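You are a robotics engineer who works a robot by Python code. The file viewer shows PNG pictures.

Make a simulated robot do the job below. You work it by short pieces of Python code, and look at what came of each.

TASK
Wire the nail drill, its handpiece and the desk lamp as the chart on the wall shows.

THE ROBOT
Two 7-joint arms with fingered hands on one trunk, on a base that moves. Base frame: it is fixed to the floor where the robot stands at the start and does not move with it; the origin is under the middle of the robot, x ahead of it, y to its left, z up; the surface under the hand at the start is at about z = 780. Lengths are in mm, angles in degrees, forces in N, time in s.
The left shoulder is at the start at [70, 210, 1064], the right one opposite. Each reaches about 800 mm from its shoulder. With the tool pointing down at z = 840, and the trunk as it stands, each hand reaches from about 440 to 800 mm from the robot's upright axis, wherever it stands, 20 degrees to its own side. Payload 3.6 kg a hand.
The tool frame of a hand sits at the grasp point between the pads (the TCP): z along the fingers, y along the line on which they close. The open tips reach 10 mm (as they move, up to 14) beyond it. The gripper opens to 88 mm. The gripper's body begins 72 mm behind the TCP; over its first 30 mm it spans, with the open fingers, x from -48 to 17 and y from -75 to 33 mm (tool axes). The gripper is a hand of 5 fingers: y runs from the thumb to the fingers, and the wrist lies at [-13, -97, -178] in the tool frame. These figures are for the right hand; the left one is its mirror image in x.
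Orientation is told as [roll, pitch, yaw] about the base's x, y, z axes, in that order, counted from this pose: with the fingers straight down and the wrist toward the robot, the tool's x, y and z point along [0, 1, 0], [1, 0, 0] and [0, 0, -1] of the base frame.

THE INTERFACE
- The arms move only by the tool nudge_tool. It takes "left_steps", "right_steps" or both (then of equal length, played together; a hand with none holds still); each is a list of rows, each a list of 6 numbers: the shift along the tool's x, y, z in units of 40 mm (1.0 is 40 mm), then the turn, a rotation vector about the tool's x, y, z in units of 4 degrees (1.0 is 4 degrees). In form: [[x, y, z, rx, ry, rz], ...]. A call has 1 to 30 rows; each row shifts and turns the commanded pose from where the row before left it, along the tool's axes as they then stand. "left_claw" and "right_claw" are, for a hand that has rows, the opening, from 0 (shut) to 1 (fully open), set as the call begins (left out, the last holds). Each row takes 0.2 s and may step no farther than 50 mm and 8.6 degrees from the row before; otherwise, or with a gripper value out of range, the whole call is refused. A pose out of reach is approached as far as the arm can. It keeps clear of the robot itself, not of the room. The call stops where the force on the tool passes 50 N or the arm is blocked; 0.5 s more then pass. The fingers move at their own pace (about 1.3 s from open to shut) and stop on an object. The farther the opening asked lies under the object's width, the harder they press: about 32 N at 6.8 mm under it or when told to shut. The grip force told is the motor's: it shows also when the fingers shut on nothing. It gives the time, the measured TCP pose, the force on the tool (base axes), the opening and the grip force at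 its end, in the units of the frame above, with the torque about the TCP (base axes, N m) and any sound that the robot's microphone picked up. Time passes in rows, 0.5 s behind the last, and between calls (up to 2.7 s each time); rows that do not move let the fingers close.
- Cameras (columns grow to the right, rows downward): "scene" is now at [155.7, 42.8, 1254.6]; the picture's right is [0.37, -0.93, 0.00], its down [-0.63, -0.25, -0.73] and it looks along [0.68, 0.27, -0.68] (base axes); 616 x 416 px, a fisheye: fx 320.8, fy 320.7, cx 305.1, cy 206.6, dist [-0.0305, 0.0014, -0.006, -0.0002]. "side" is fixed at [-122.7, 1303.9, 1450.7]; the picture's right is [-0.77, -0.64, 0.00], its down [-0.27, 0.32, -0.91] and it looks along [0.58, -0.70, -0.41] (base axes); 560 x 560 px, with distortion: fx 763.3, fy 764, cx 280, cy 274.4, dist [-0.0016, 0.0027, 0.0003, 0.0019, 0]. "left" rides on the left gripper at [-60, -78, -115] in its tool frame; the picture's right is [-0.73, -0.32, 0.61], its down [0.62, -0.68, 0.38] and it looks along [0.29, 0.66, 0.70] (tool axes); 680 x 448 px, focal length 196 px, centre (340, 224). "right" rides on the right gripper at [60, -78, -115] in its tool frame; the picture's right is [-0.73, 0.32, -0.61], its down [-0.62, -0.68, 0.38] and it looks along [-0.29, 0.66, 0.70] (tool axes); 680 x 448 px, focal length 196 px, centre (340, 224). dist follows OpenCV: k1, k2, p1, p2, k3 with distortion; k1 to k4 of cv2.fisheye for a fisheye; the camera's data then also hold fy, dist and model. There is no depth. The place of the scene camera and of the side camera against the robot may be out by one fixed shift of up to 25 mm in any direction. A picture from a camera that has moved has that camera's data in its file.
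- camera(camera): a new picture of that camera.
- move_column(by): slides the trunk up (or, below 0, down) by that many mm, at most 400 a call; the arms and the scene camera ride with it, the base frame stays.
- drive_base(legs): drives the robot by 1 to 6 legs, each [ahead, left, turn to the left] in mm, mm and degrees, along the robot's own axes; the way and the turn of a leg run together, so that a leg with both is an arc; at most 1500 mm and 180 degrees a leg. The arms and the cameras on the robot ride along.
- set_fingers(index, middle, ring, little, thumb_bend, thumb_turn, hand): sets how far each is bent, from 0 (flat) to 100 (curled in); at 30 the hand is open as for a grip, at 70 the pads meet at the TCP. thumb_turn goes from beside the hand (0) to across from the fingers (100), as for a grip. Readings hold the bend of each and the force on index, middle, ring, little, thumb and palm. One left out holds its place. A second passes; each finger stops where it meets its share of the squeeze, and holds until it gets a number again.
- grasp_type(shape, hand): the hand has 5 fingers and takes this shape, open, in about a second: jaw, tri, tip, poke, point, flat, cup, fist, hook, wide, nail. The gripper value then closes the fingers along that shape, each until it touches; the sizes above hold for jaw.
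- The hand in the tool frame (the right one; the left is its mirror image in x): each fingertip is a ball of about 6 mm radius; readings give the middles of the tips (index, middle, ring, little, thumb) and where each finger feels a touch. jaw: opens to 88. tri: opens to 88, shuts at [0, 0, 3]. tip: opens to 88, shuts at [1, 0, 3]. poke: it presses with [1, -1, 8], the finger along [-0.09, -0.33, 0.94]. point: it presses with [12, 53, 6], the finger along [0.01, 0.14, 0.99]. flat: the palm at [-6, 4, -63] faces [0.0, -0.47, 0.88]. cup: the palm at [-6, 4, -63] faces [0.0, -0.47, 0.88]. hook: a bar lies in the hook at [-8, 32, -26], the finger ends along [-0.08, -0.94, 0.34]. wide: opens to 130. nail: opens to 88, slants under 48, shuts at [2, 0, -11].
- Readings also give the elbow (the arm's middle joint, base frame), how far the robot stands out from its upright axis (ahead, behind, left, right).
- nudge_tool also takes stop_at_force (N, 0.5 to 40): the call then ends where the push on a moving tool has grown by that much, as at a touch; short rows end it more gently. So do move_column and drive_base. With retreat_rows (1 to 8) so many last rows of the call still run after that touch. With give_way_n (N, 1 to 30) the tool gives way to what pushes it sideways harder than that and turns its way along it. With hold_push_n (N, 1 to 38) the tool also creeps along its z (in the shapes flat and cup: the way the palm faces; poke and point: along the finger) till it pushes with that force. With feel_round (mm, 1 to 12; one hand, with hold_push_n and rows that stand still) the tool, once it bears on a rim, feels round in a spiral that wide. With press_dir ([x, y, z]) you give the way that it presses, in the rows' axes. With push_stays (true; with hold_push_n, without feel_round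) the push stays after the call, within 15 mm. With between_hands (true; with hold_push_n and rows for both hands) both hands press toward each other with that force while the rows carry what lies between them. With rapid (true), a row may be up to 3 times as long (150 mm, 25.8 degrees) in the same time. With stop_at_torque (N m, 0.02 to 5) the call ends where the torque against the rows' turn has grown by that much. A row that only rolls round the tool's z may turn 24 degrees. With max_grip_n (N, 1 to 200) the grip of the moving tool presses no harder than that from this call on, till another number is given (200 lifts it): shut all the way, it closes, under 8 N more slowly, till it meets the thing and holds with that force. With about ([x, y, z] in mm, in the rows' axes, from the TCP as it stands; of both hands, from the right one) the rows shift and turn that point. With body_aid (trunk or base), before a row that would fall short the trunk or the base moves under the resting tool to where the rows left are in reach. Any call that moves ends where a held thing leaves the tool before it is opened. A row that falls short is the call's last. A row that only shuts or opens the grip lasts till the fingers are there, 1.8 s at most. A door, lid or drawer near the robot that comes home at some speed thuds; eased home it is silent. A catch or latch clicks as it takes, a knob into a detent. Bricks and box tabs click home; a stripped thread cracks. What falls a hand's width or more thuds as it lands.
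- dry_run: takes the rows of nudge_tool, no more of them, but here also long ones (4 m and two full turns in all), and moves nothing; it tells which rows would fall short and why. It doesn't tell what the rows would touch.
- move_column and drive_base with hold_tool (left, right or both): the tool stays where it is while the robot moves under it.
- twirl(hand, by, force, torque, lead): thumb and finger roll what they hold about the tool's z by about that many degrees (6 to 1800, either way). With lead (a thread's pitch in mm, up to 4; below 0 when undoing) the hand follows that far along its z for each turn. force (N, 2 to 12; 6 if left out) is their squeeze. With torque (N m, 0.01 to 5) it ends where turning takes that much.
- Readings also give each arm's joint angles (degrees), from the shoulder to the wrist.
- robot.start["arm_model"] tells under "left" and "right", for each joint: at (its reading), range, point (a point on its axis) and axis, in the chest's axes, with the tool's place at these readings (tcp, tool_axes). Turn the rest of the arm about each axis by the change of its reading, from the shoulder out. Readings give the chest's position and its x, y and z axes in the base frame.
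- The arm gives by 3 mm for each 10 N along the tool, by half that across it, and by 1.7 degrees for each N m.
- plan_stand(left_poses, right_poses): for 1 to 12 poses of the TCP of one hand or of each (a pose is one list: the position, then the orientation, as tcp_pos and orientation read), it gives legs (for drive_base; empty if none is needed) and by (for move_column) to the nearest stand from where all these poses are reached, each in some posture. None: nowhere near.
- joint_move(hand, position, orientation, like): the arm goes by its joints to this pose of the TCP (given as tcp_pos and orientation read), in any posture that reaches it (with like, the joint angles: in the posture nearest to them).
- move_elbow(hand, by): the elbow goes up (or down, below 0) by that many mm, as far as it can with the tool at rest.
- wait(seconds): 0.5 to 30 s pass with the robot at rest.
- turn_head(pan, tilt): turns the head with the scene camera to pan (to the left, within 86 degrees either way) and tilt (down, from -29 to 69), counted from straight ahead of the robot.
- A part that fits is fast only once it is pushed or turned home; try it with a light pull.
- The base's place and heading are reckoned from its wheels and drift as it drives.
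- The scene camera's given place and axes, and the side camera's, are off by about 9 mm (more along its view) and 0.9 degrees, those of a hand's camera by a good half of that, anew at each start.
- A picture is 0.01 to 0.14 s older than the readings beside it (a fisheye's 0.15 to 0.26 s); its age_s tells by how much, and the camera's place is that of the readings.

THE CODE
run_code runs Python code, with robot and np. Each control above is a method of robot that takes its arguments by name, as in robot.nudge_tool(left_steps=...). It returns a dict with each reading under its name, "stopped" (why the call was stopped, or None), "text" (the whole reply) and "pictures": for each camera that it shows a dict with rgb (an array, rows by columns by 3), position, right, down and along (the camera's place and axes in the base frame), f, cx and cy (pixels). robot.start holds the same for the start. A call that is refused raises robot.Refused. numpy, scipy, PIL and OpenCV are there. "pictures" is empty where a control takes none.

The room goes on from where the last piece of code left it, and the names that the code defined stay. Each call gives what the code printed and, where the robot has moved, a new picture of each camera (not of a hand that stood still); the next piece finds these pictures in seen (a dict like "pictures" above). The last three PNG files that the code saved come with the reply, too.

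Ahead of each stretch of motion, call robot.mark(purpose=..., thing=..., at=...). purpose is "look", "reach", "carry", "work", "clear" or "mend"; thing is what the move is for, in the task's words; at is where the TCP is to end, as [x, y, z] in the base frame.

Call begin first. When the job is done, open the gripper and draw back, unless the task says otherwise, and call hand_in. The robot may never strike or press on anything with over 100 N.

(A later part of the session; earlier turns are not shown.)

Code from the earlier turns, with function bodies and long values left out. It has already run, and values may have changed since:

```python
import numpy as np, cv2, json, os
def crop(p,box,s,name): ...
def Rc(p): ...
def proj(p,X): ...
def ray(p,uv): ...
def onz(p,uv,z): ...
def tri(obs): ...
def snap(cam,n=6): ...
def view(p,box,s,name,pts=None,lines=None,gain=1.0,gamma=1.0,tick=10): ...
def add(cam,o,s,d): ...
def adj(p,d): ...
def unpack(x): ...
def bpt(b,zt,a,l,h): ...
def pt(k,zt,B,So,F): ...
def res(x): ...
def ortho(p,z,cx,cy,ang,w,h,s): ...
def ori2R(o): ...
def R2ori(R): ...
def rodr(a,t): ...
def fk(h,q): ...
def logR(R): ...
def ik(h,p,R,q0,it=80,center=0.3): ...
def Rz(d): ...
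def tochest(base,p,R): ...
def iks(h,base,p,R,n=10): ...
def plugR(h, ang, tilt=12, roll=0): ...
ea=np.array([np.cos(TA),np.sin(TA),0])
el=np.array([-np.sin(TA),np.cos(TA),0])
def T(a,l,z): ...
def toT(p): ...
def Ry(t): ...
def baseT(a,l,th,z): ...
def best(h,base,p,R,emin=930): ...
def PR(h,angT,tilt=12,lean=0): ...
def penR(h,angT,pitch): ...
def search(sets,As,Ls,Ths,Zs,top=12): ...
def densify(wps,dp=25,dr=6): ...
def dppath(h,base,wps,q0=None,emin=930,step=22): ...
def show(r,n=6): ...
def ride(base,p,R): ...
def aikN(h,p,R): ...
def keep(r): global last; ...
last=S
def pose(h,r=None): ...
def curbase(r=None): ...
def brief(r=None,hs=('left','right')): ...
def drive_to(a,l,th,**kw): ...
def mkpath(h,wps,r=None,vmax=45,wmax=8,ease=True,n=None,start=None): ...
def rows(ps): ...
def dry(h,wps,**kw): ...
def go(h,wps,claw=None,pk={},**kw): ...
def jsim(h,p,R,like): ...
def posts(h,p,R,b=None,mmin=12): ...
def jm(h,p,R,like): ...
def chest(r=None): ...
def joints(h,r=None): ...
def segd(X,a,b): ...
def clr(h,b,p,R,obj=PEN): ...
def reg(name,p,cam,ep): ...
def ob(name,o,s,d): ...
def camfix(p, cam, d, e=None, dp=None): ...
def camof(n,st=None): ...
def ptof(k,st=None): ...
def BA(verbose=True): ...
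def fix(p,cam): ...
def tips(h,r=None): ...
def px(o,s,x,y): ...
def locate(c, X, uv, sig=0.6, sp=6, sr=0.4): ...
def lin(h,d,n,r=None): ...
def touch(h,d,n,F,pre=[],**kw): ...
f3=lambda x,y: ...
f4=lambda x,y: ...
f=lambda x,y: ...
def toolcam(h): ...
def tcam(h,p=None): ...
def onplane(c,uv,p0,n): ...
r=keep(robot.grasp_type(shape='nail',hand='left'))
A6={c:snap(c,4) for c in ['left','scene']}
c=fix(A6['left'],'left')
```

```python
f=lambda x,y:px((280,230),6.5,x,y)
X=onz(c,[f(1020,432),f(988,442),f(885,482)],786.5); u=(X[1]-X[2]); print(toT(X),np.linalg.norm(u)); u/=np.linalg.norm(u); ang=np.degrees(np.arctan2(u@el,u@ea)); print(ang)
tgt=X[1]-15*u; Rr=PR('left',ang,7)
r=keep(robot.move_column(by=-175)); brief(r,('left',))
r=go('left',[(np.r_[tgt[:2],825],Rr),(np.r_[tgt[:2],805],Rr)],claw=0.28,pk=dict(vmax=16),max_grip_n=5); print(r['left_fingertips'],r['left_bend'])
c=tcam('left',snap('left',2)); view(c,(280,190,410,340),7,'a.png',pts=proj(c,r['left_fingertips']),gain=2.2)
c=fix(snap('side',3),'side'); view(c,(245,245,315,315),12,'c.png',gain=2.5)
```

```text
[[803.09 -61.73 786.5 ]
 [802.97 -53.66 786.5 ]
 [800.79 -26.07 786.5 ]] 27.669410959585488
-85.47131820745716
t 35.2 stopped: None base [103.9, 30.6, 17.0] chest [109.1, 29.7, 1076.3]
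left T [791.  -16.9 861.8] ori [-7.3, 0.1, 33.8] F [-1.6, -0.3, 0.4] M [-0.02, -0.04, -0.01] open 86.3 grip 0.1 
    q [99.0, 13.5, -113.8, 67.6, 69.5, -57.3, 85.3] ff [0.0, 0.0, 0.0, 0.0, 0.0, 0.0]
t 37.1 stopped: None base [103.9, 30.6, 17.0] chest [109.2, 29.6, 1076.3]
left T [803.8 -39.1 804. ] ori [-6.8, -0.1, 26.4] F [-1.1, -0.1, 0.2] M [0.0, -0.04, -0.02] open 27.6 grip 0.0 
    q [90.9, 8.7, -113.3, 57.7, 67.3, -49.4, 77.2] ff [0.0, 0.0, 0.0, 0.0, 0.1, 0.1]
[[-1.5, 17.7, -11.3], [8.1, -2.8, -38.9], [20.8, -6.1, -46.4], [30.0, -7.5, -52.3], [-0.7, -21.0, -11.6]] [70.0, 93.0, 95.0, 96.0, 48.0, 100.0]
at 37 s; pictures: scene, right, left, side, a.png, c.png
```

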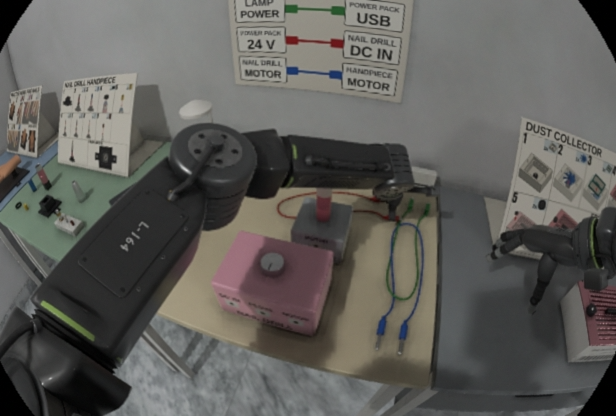

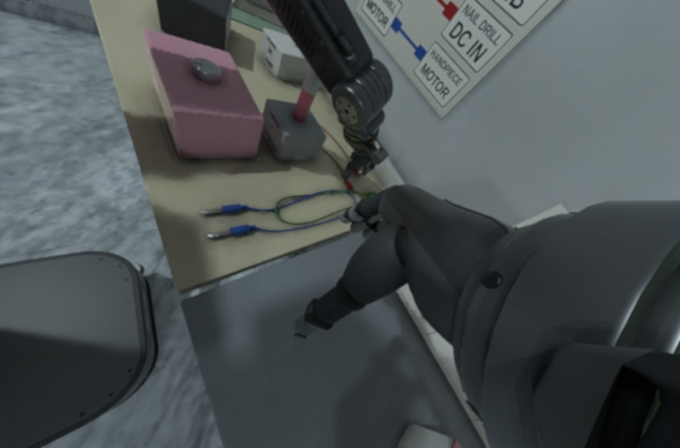

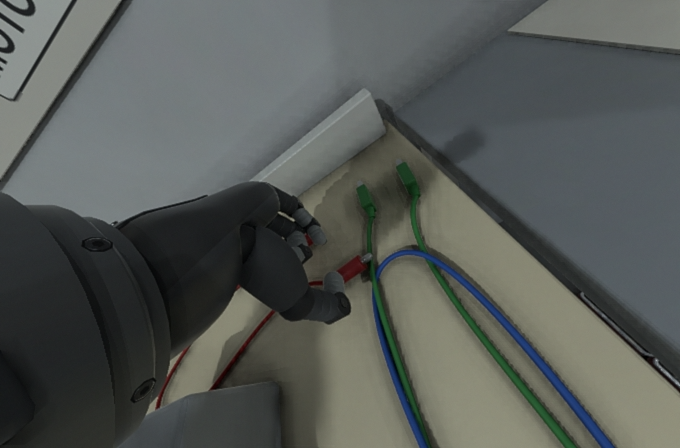

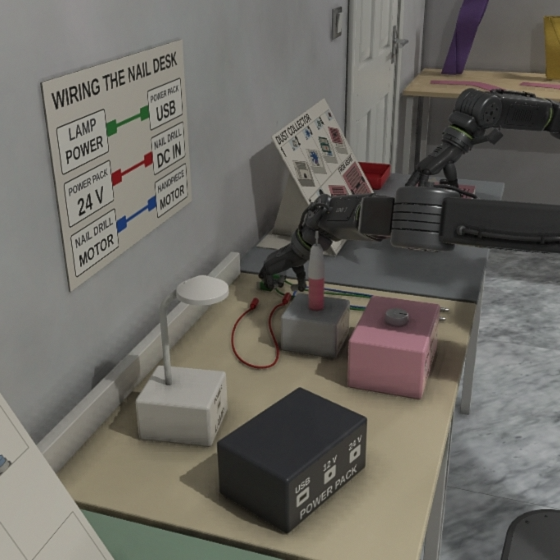

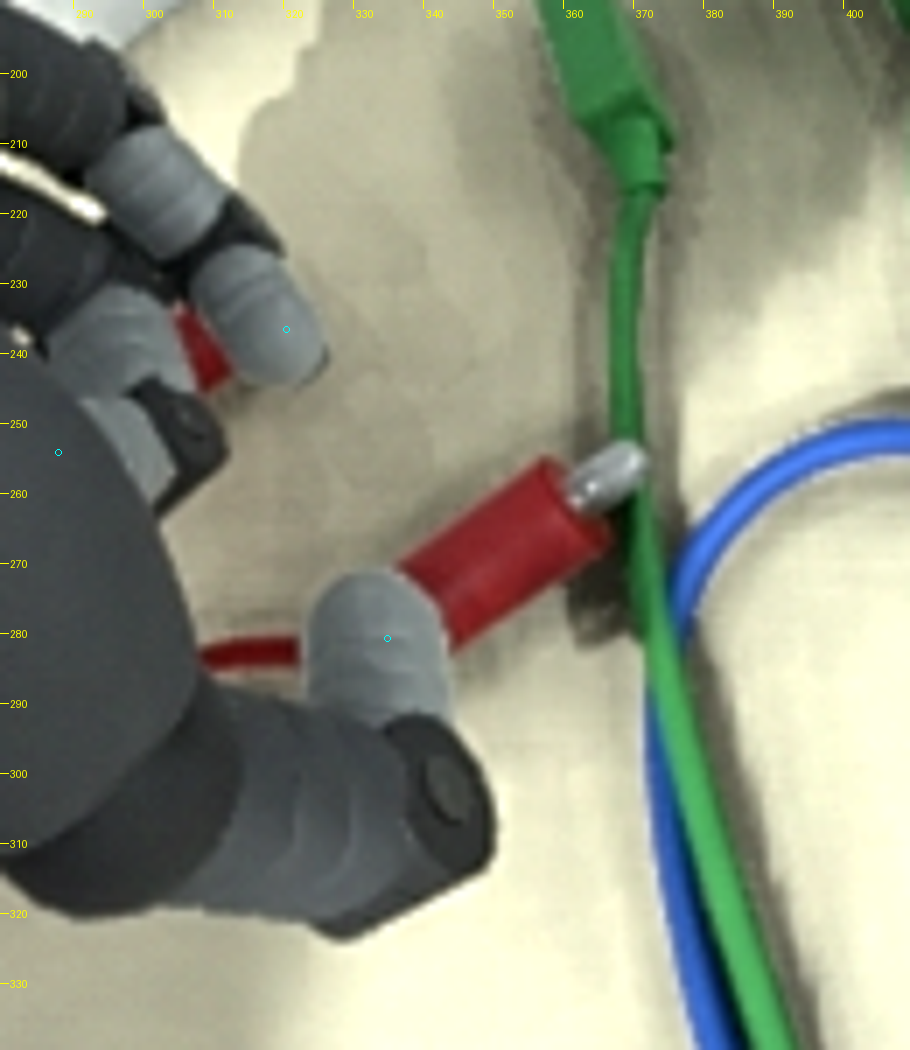

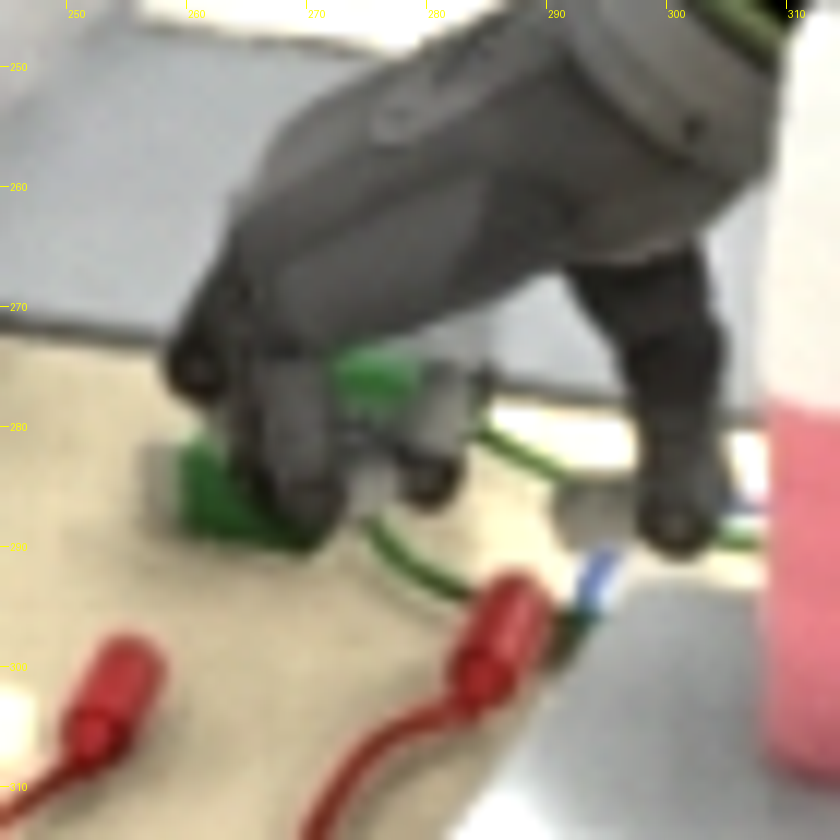

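```python
f=lambda x,y:px((280,190),7,x,y); p,R=pose('left'); n=R.T@[0,0,1.]
X=onplane(c if False else tcam('left'),[f(645,458),f(578,500),f(410,612)],n*(786.8-p[2]),n); print(X)
u=(X[1]-X[2])/np.linalg.norm(X[1]-X[2]); ft=np.array(last['left_fingertips']); mid=(ft[0]+ft[4])/2
d=R@(X[1]-14*u-mid); print(toT(d),u)
d2=d.copy(); d2[2]+=7
robot.mark(purpose='mend',thing='red lead',at=(p+d).tolist())
go('left',[(p+d2,R)],pk=dict(vmax=10))
r=touch('left',[0,0,-13],12,3); print(r.get('left_touch'),r['left_fingertips'])
c=tcam('left',snap('left',2)); view(c,(280,190,410,340),7,'a.png',pts=proj(c,r['left_fingertips']),gain=2.2)
```

```text
[[-20.8   -3.46  19.8 ]
 [-11.85  -3.26  18.73]
 [ 11.89  -3.47  15.9 ]]
[ -1.66  -0.38 -28.7 ] [-0.99  0.01  0.12]
t 38.4 stopped: None base [103.9, 30.6, 17.0] chest [109.2, 29.6, 1076.3]
left T [801.8 -40.3 781.5] ori [-6.8, -0.2, 26.4] F [0.2, -0.2, -0.3] M [0.02, -0.03, 0.01] open 24.9 grip 0.0 
    q [88.5, 8.2, -113.7, 56.5, 65.3, -47.9, 78.3] ff [0.1, 0.0, 0.1, 0.0, 0.1, 0.0]
t 40.9 stopped: stopped in row 10 (left hand): the force on the tool changed by as much as was asked; the commanded pose now lies on the row's line, as far along as the tool got base [103.9, 30.6, 17.0] chest [109.0, 29.6, 1075.9]
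left T [801.  -38.7 775.4] ori [-6.8, -0.2, 26.4] F [-0.4, 0.5, 0.8] M [0.04, 0.02, 0.0] open 24.9 grip 0.1 
    q [88.3, 7.5, -115.2, 55.6, 66.0, -46.7, 78.8] ff [0.9, 0.0, 0.1, 0.0, 0.6, 0.0]
[[-4.8, 15.6, -3.7], None, None, None, [2.4, -15.1, -6.0]] [[-2.3, 17.9, -9.4], [6.7, -4.0, -39.2], [20.8, -6.1, -46.4], [30.0, -7.5, -52.3], [-0.9, -18.9, -12.3]]
at 41 s; pictures: scene, left, side, a.png
```

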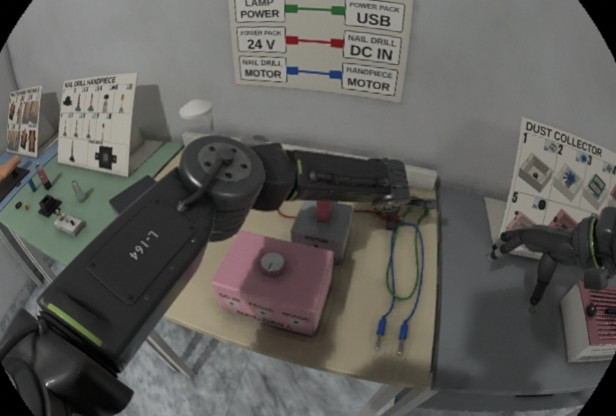

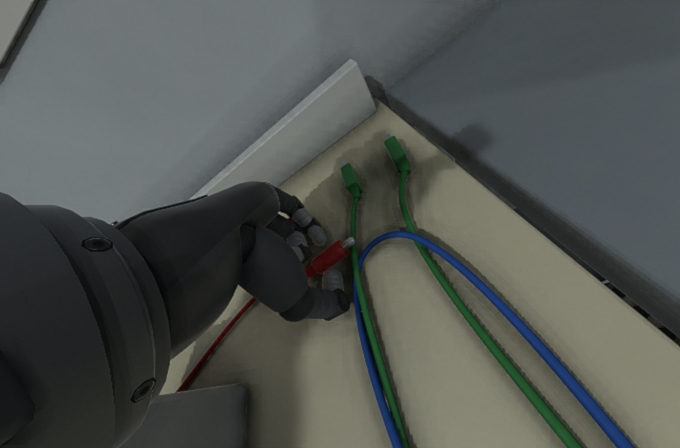

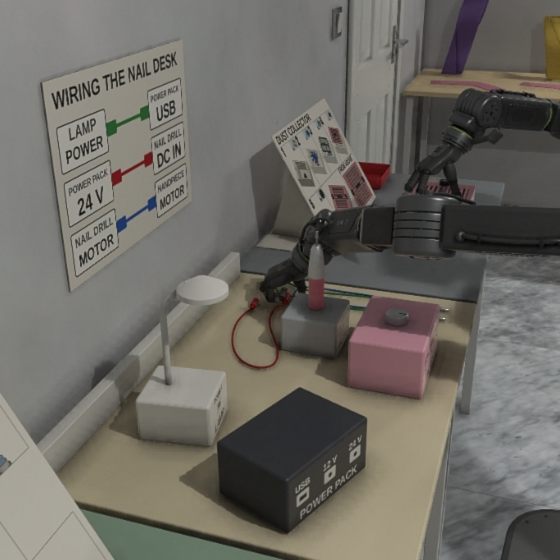

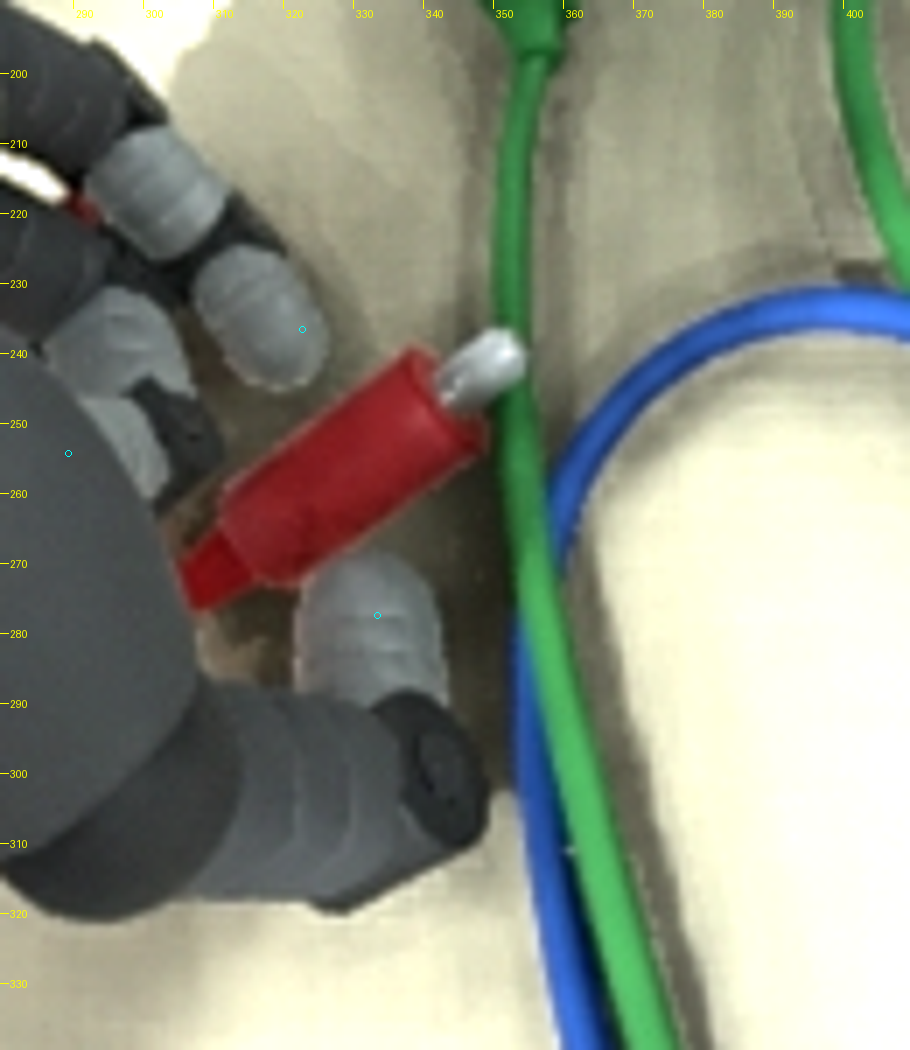

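```python
def inhand(h,name='a.png',box=(290,210,390,310),s=10):
    if h=='right': box=(680-box[2],box[1],680-box[0],box[3])
    c=tcam(h,snap(h,3)); ft=np.array(last[h+'_fingertips']); view(c,box,s,name,pts=proj(c,ft[[0,4]]),gain=np.clip(200/np.percentile(c['rgb'][box[1]:box[3],box[0]:box[2]],90),1,3))
    print('tips',ft[[0,4]].tolist(),'touch',last.get(h+'_touch')); return c
r=keep(robot.nudge_tool(left_steps=[[0]*6]*4,left_claw=0,max_grip_n=6,hold_push_n=3)); brief(r,('left',)); inhand('left','a.png')
r=keep(robot.nudge_tool(left_steps=lin('left',[0,0,24],3))); brief(r,('left',)); c=inhand('left','b.png')
```

```text
t 42.8 stopped: None base [103.9, 30.6, 17.0] chest [109.0, 29.6, 1075.9]
left T [801.5 -39.6 773.9] ori [-6.8, -0.1, 26.4] F [0.7, 1.0, 1.4] M [0.01, 0.0, -0.01] open 8.8 grip 6.6 
    q [88.1, 7.5, -115.2, 55.4, 65.9, -46.6, 78.7] ff [6.3, 0.1, 0.1, 0.1, 5.5, 0.0]
tips [[-2.7, 7.9, -10.7], [-1.6, -12.9, -11.5]] touch [[-2.8, 5.0, -11.0], None, None, None, [-1.8, -7.2, -11.8]]
t 43.9 stopped: None base [103.9, 30.5, 17.0] chest [109.2, 29.6, 1075.9]
left T [802.4 -39.4 798.2] ori [-6.8, -0.2, 26.4] F [-0.4, -0.5, 0.1] M [-0.04, -0.02, -0.02] open 8.0 grip 6.3 
    q [90.5, 8.7, -113.7, 57.8, 66.9, -49.0, 77.8] ff [4.4, 0.0, 0.0, 0.0, 4.6, 0.0]
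tips [[-2.7, 7.9, -10.7], [-1.6, -12.9, -11.5]] touch [[-2.9, 4.3, -11.3], None, None, None, [-1.2, -7.5, -12.4]]
at 44 s; pictures: scene, left, side, a.png, b.png
```

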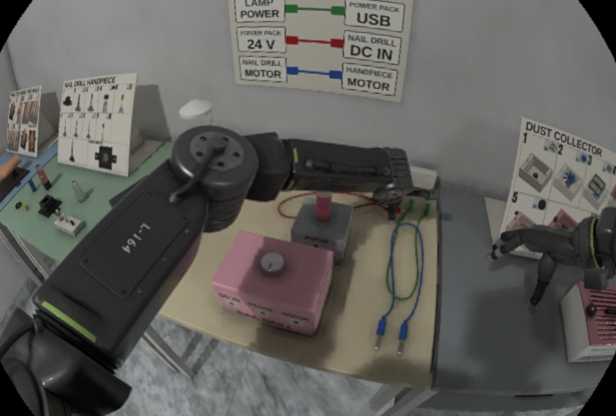

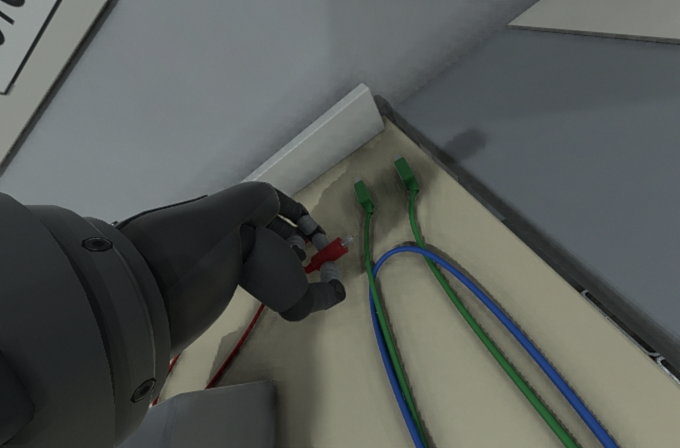

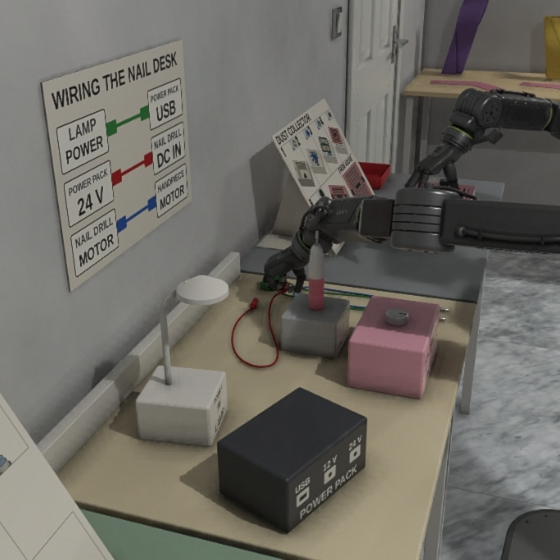

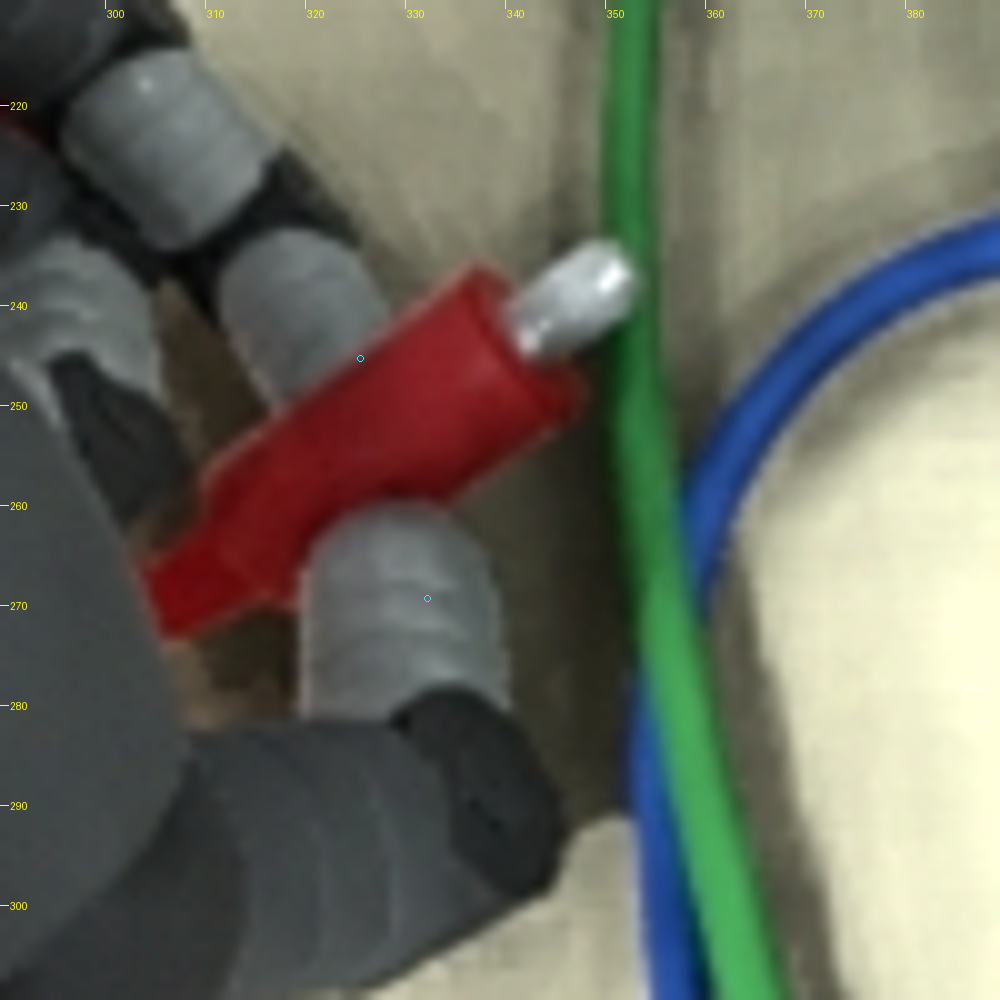

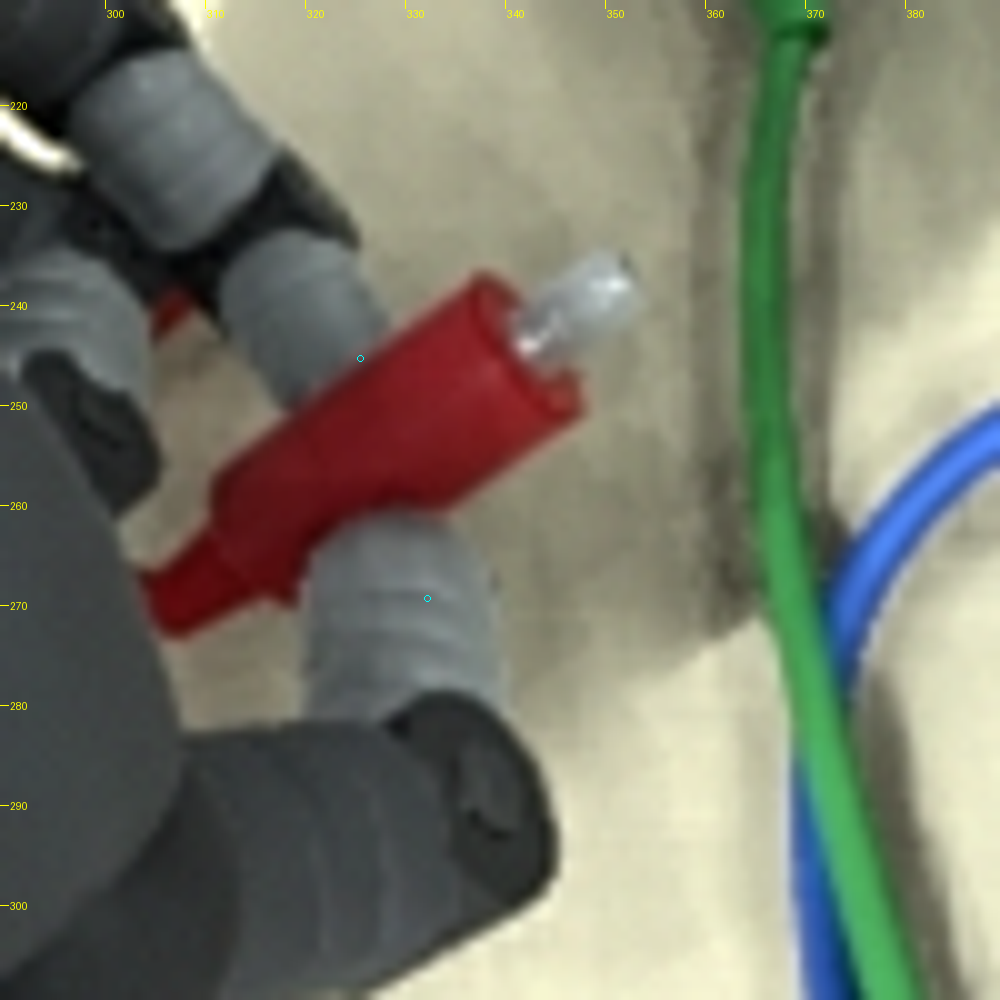

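```python
c0=c
r=keep(robot.wait(seconds=4)); brief(r,('left',)); c=inhand('left','a.png')
```

```text
t 47.9 stopped: None base [103.9, 30.6, 17.0] chest [109.2, 29.6, 1075.9]
left T [802.4 -39.4 798. ] ori [-6.8, -0.1, 26.4] F [-0.5, 0.2, -0.3] M [-0.02, -0.01, 0.0] open 8.3 grip 5.8 
    q [90.5, 8.7, -113.7, 57.8, 66.9, -48.9, 77.7] ff [4.6, 0.1, 0.0, 0.0, 4.7, 0.0]
tips [[-2.7, 7.9, -10.7], [-1.6, -12.9, -11.5]] touch [[-3.1, 3.6, -12.2], None, None, None, [-1.8, -8.2, -12.1]]
at 48 s; pictures: scene, side, a.png
```

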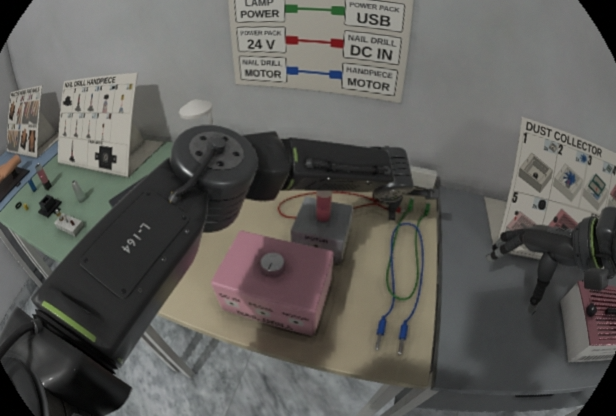

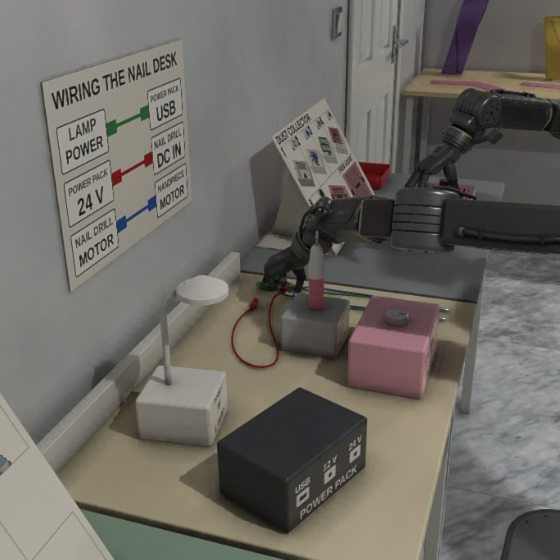

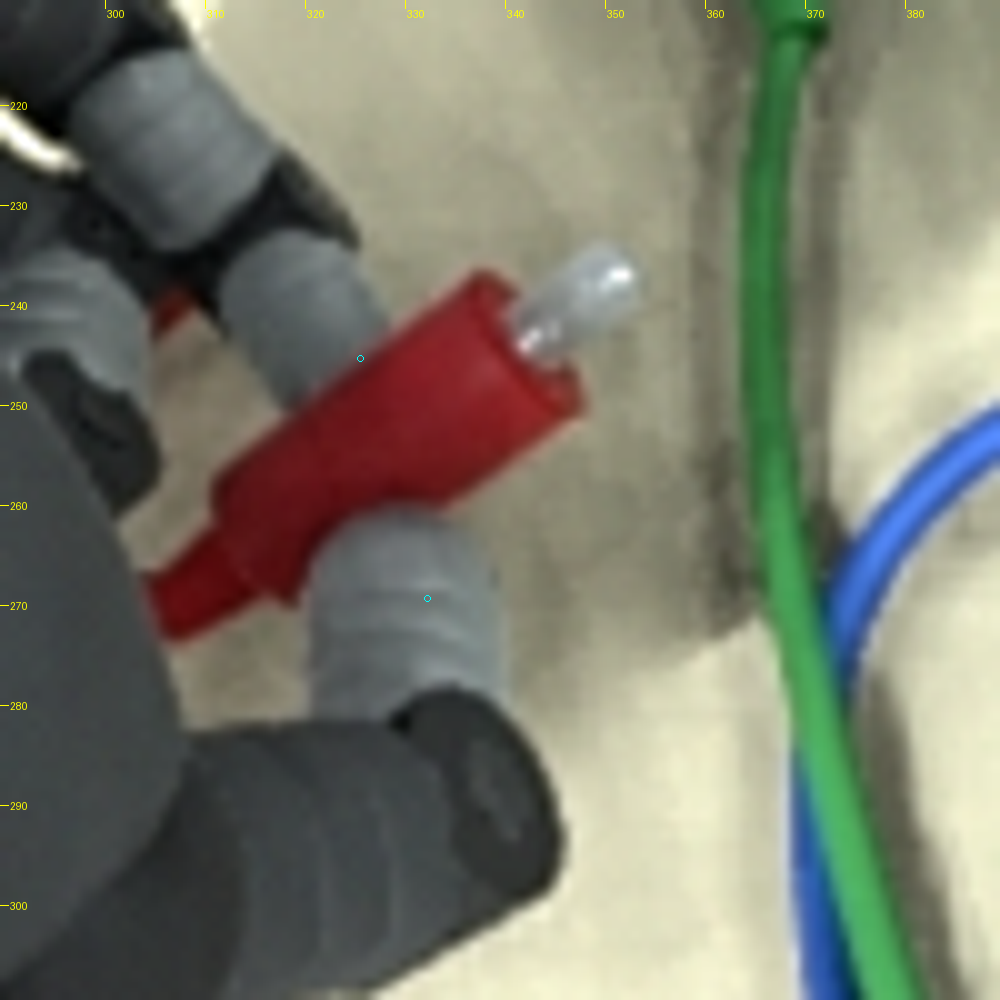

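```python
robot.mark(purpose='carry',thing='red lead',at=T(535,444,805).tolist())
r=keep(robot.move_column(by=180)); brief(r,('left',))
if r['stopped'] is None and r['left_finger forces'][4]>2:
    r=drive_to(80,140,3); brief(r); c=inhand('left','a.png')
```

```text
t 50.8 stopped: None base [103.9, 30.6, 17.0] chest [109.7, 29.3, 1254.2]
left T [801.2 -39.6 978.8] ori [-6.8, -0.1, 26.4] F [-0.8, 0.9, 0.4] M [0.02, 0.02, -0.02] open 8.3 grip 6.4 
    q [90.6, 8.9, -113.6, 58.2, 66.8, -49.1, 77.9] ff [4.8, 0.0, 0.1, 0.0, 4.8, 0.0]
t 53.1 stopped: None base [23.1, 161.8, 24.6] chest [27.7, 160.0, 1254.0]
left T [771.9 205.5 978.8] ori [-6.6, -0.1, 34.3] F [-0.2, 0.0, -0.2] M [0.03, 0.02, 0.03] open 8.2 grip 6.0 
    q [90.6, 8.9, -113.6, 58.1, 66.8, -49.1, 77.8] ff [4.3, 0.1, 0.0, 0.1, 4.4, 0.0]
right T [ 536.2   -0.4 1135. ] ori [8.2, 0.1, 64.7] F [0.5, -0.2, 0.2] M [-0.01, -0.05, 0.01] open 87.7 grip 0.0 
    q [85.1, 66.3, -72.9, 124.5, 90.1, -64.1, 21.9] ff [0.0, 0.0, 0.0, 0.1, 0.0, 0.0]
tips [[-2.7, 7.9, -10.7], [-2.1, -13.2, -11.4]] touch [[-3.2, 4.1, -12.0], None, None, None, [-2.6, -9.3, -12.0]]
at 53 s; pictures: scene, right, left, side, a.png
```

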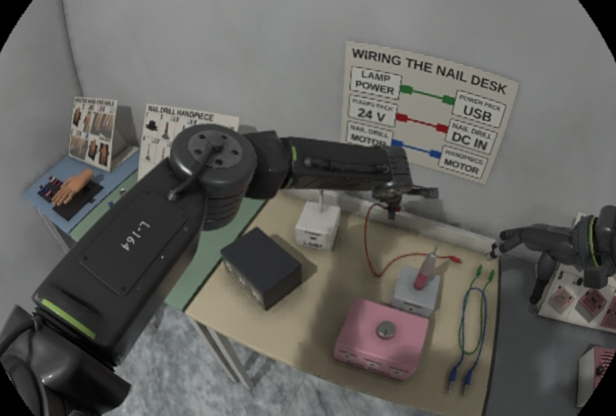

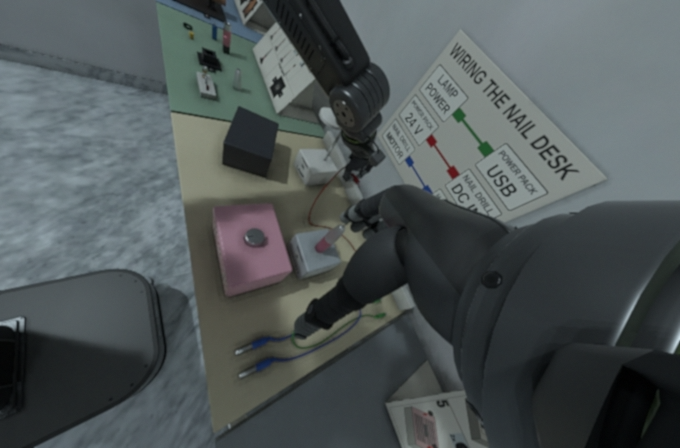

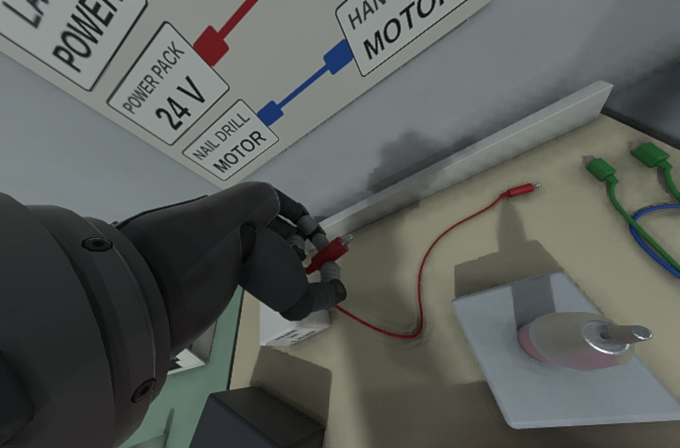

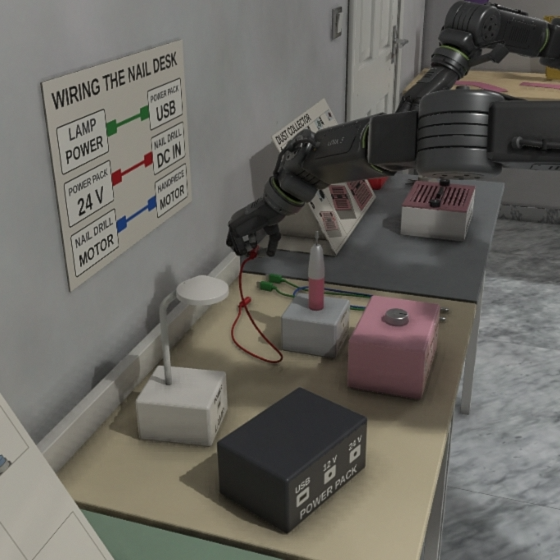

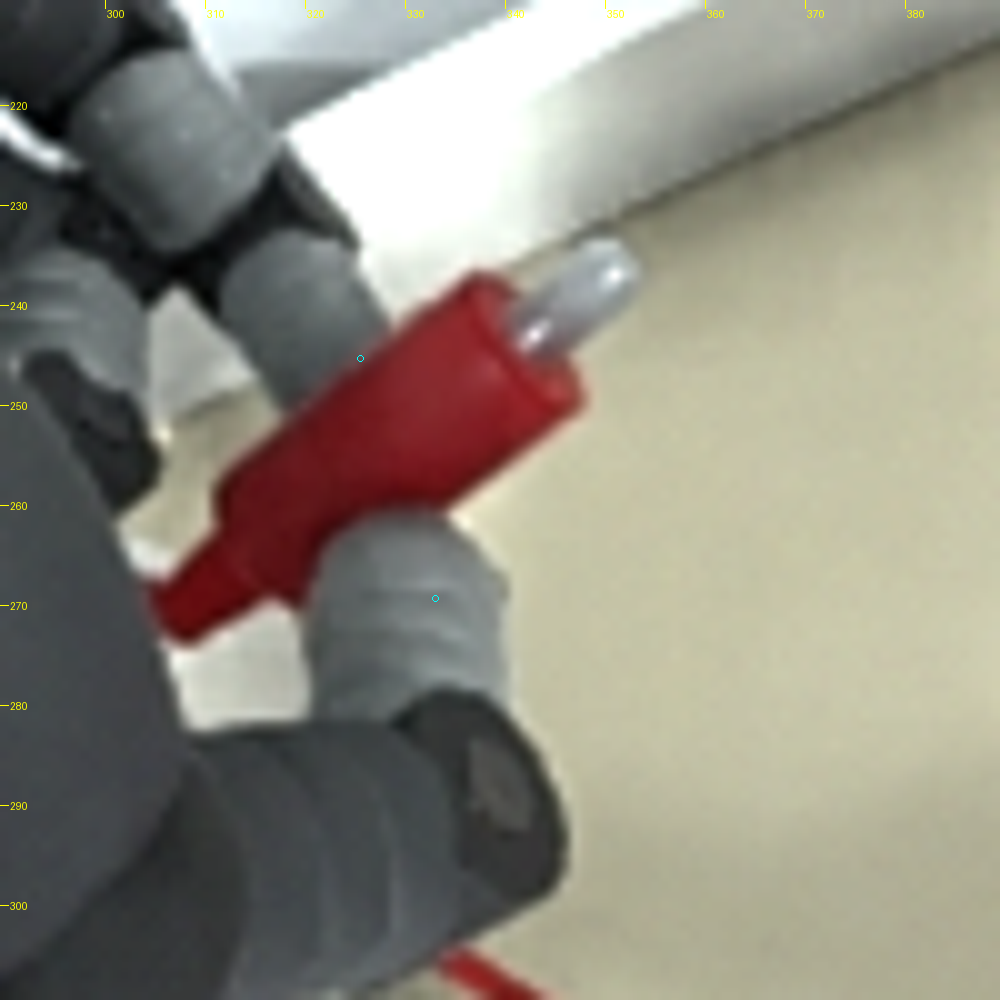

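```python
A7={c:snap(c,4) for c in ['left','scene','right','side']}
c=fix(A7['left'],'left'); print('free plug',toT(onz(c,[[533,187],[510,193]],786)))
sd=fix(A7['side'],'side'); print('free plug, side',toT(onz(sd,[[246,301]],784)))
qL=np.array(last['left_joint angles']); b=curbase()
for ex,ey,ez,ln in((450,580,1010,35),(480,570,1060,45),(500,560,1100,60),(470,620,980,30),(520,600,1020,30)):
    w=[(T(660,330,1000),PR('left',-62,7,15)),(T(ex,ey,ez),PR('left',-35,7,ln)),(T(440,500,900),PR('left',-24,7,50)),(T(470,470,825),PR('left',-22,7,50))]
    print(ex,ey,ez); show(dppath('left',b,[pose('left')]+w,qL),5); dry('left',w)
```

```text
free plug [[868.77 -15.45 786.  ]
 [873.71   9.67 786.  ]]
free plug, side [[876.3   -5.96 784.  ]]
450 580 1010
margin -7.5
[[  90    9 -112   57   67  -49   76]
 [ 104   35 -122   90   79  -57   89]
 [  65   70  -69  109   72  -81   82]
 [  -8   78    1  108   82  -82   77]
 [  24   66  -51   94   79  -64   89]]
19 rows: every row is in reach
left fingertips at the last pose, as now bent (base frame): [[263.0, 625.0, 824.0], [248.0, 647.0, 855.0], [234.0, 649.0, 859.0], [223.0, 650.0, 862.0], [262.0, 612.0, 841.0]]
480 570 1060
margin -14.7
[[  90    9 -112   57   67  -49   76]
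 [ 106   38 -123   93   81  -57   89]
 [  85   73  -87  101   89  -81   76]
 [  14   78  -20  103   89  -84   78]
 [  24   66  -51   94   79  -64   89]]
19 rows: every row is in reach
left fingertips at the last pose, as now bent (base frame): [[263.0, 625.0, 824.0], [248.0, 647.0, 855.0], [234.0, 649.0, 859.0], [223.0, 650.0, 862.0], [262.0, 612.0, 841.0]]
500 560 1100
margin -4.6
[[  90    9 -112   57   67  -49   76]
 [ 106   38 -123   92   84  -57   87]
 [ 123   64 -135   87  119  -76   63]
 [ 123   78 -144   97  114  -68   71]
 [  79   67 -123   94   99  -42   89]]
19 rows: left hand would fall short: row 11 (row 11: joint 3, 6 at its end (1 is at the shoulder); short by 11.0 mm and 2.0 degrees; another posture of the arm reaches the last pose; with body_aid the robot looks for a place from which the rows are in reach)
left fingertips at the last pose, as now bent (base frame): [[263.0, 625.0, 824.0], [248.0, 647.0, 855.0], [234.0, 649.0, 859.0], [223.0, 650.0, 862.0], [262.0, 612.0, 841.0]]
470 620 980
margin 1.4
[[  90    9 -112   57   67  -49   76]
 [ 104   35 -122   90   79  -57   89]
 [  71   71  -80  105   71  -75   81]
 [  -3   77   -5  103   77  -79   74]
 [  24   66  -51   94   79  -64   89]]
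19 rows: every row is in reach
left fingertips at the last pose, as now bent (base frame): [[263.0, 625.0, 824.0], [248.0, 646.0, 855.0], [234.0, 648.0, 859.0], [223.0, 650.0, 861.0], [262.0, 612.0, 840.0]]
520 600 1020
margin -1.8
[[  90    9 -112   57   67  -49   76]
 [ 105   38 -123   93   80  -57   90]
 [ 101   70 -111  100   82  -69   80]
 [  30   80  -40  102   84  -77   80]
 [  32   68  -61   94   82  -60   89]]
19 rows: every row is in reach
left fingertips at the last pose, as now bent (base frame): [[263.0, 625.0, 824.0], [248.0, 647.0, 855.0], [234.0, 649.0, 859.0], [223.0, 650.0, 861.0], [262.0, 612.0, 840.0]]
at 53 s; pictures: scene, side
```

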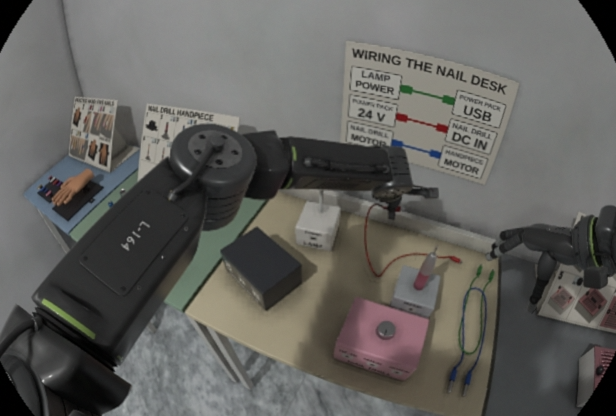

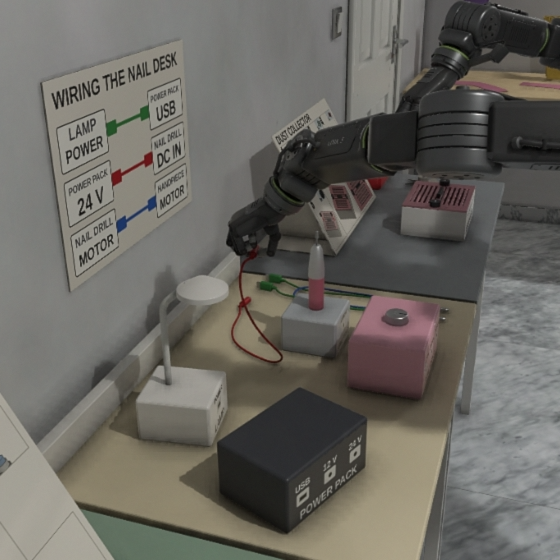

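```python
w=[(T(670,320,990),PR('left',-72,7,8)),(T(500,590,990),PR('left',-58,7,25))]
show(dppath('left',b,[pose('left')]+w,qL),4); r=dry('left',w,vmax=40)
if 'every row' in r['text']:
    go('left',w,pk=dict(vmax=40)); c=inhand('left','a.png')
```

```text
margin 5.0
[[  88   10 -108   57   63  -52   75]
 [ 101   31 -121   89   68  -52   87]
 [ 100   61 -116  104   72  -58   75]
 [  25   80  -28  101   75  -76   50]]
14 rows: every row is in reach
left fingertips at the last pose, as now bent (base frame): [[253.0, 743.0, 994.0], [244.0, 757.0, 1031.0], [233.0, 765.0, 1036.0], [224.0, 772.0, 1039.0], [241.0, 728.0, 1004.0]]
t 57.6 stopped: None base [23.1, 161.8, 24.6] chest [26.0, 161.3, 1250.3]
left T [499.5 589.9 987.7] ori [-7.4, 25.0, 53.6] F [0.0, 0.0, -0.4] M [-0.01, -0.03, -0.01] open 7.8 grip 6.2 
    q [108.3, 83.7, -121.4, 102.2, 83.7, -64.1, 52.5] ff [4.5, 0.0, 0.0, 0.1, 4.4, 0.0]
tips [[-2.7, 7.9, -10.7], [-2.1, -13.2, -11.4]] touch [[-2.7, 4.3, -11.7], None, None, None, [-2.1, -8.0, -12.3]]
at 58 s; pictures: scene, left, side, a.png
```

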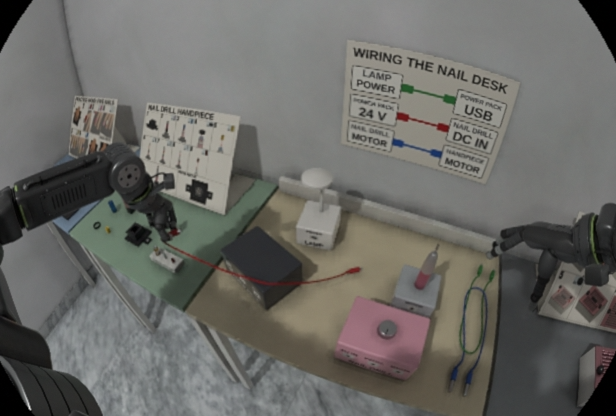

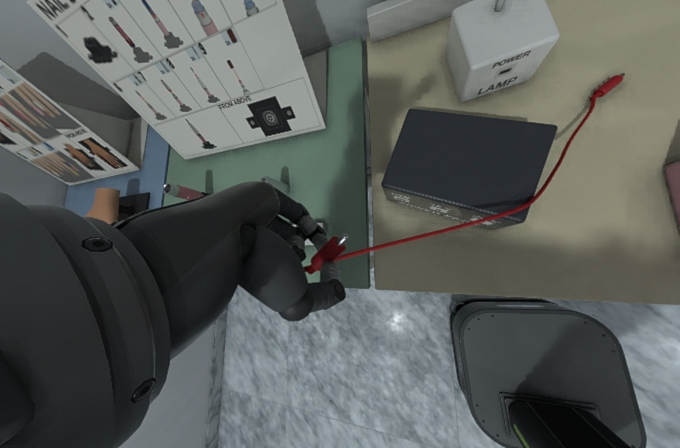

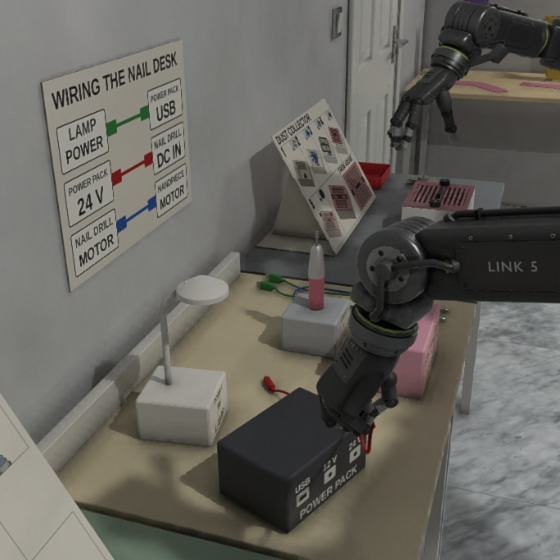

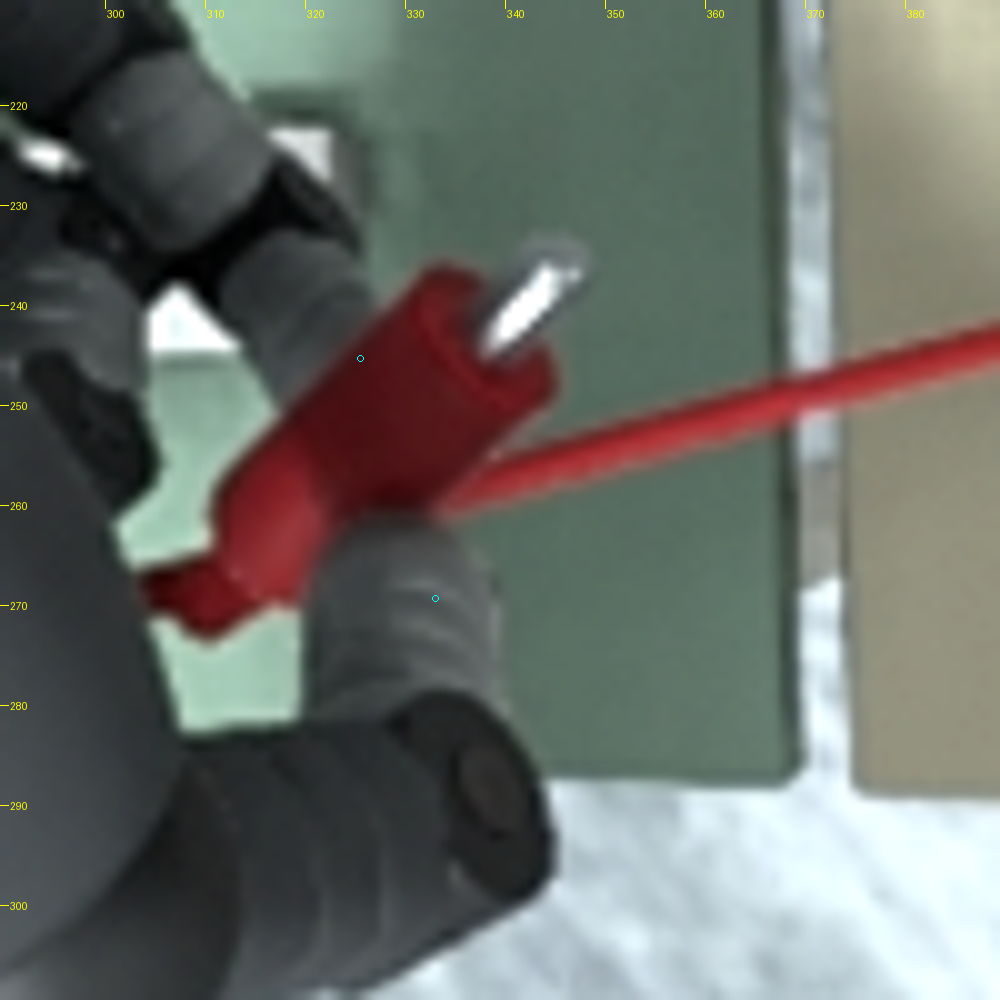

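```python
PL={'red':dict(r=6.0,L=26.,pr=2.75,pl=9.5),'blue':dict(r=6.0,L=26.,pr=3.17,pl=30.)}
def basis(u):
    u=u/np.linalg.norm(u); a=np.cross(u,[0,0,1.]); a/=np.linalg.norm(a); return u,a,np.cross(u,a)
def plugl(c,F,u,m):
    u,a,b_=basis(u); t=np.linspace(0,2*np.pi,40); ring=lambda C,r:C+r*(np.cos(t)[:,None]*a+np.sin(t)[:,None]*b_)
    L=[proj(c,ring(F,m['r'])),proj(c,ring(F-u*m['L'],m['r'])),proj(c,ring(F,m['pr'])),proj(c,ring(F+u*(m['pl']-1),m['pr']))]
    n=np.cross(u,F-c['position']); n/=np.linalg.norm(n)
    for s in(1,-1): L+=[proj(c,[F+s*n*m['r'],F-u*m['L']+s*n*m['r']]),proj(c,[F+s*n*m['pr'],F+u*m['pl']+s*n*m['pr']])]
    return L
f=lambda x,y:px((290,210),10,x,y)
for nm,cc,P_ in(('before',c0,[f(622,270),f(530,342),f(250,550)]),('now',c,[f(570,250),f(487,340),f(258,552)])):
    X=onplane(cc,P_,[0,-2.4,0],np.array([0,1.,0])); u=X[1]-X[2]; print(nm,X.round(1).tolist(),np.linalg.norm(u),np.degrees(np.arctan2(u[2],-u[0])))
    view(cc,(290,215,370,290),12,nm+'.png',lines=plugl(cc,X[1],u,PL['red']),gain=1.5)
A8={k:snap(k,4) for k in ['left','scene','right','side']}
view(A8['left'],(370,0,680,240),4.4,'c.png',gain=1.6,gamma=.8)
```

```text
before [[-24.7, -2.4, -12.4], [-16.5, -2.4, -12.6], [9.0, -2.4, -14.3]] 25.554663631624116 3.7802629042742457
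now [[-23.9, -2.4, -17.4], [-15.1, -2.4, -15.7], [8.9, -2.4, -13.6]] 24.078416642848502 -5.004255331064846
at 58 s; pictures: before.png, now.png, c.png
```

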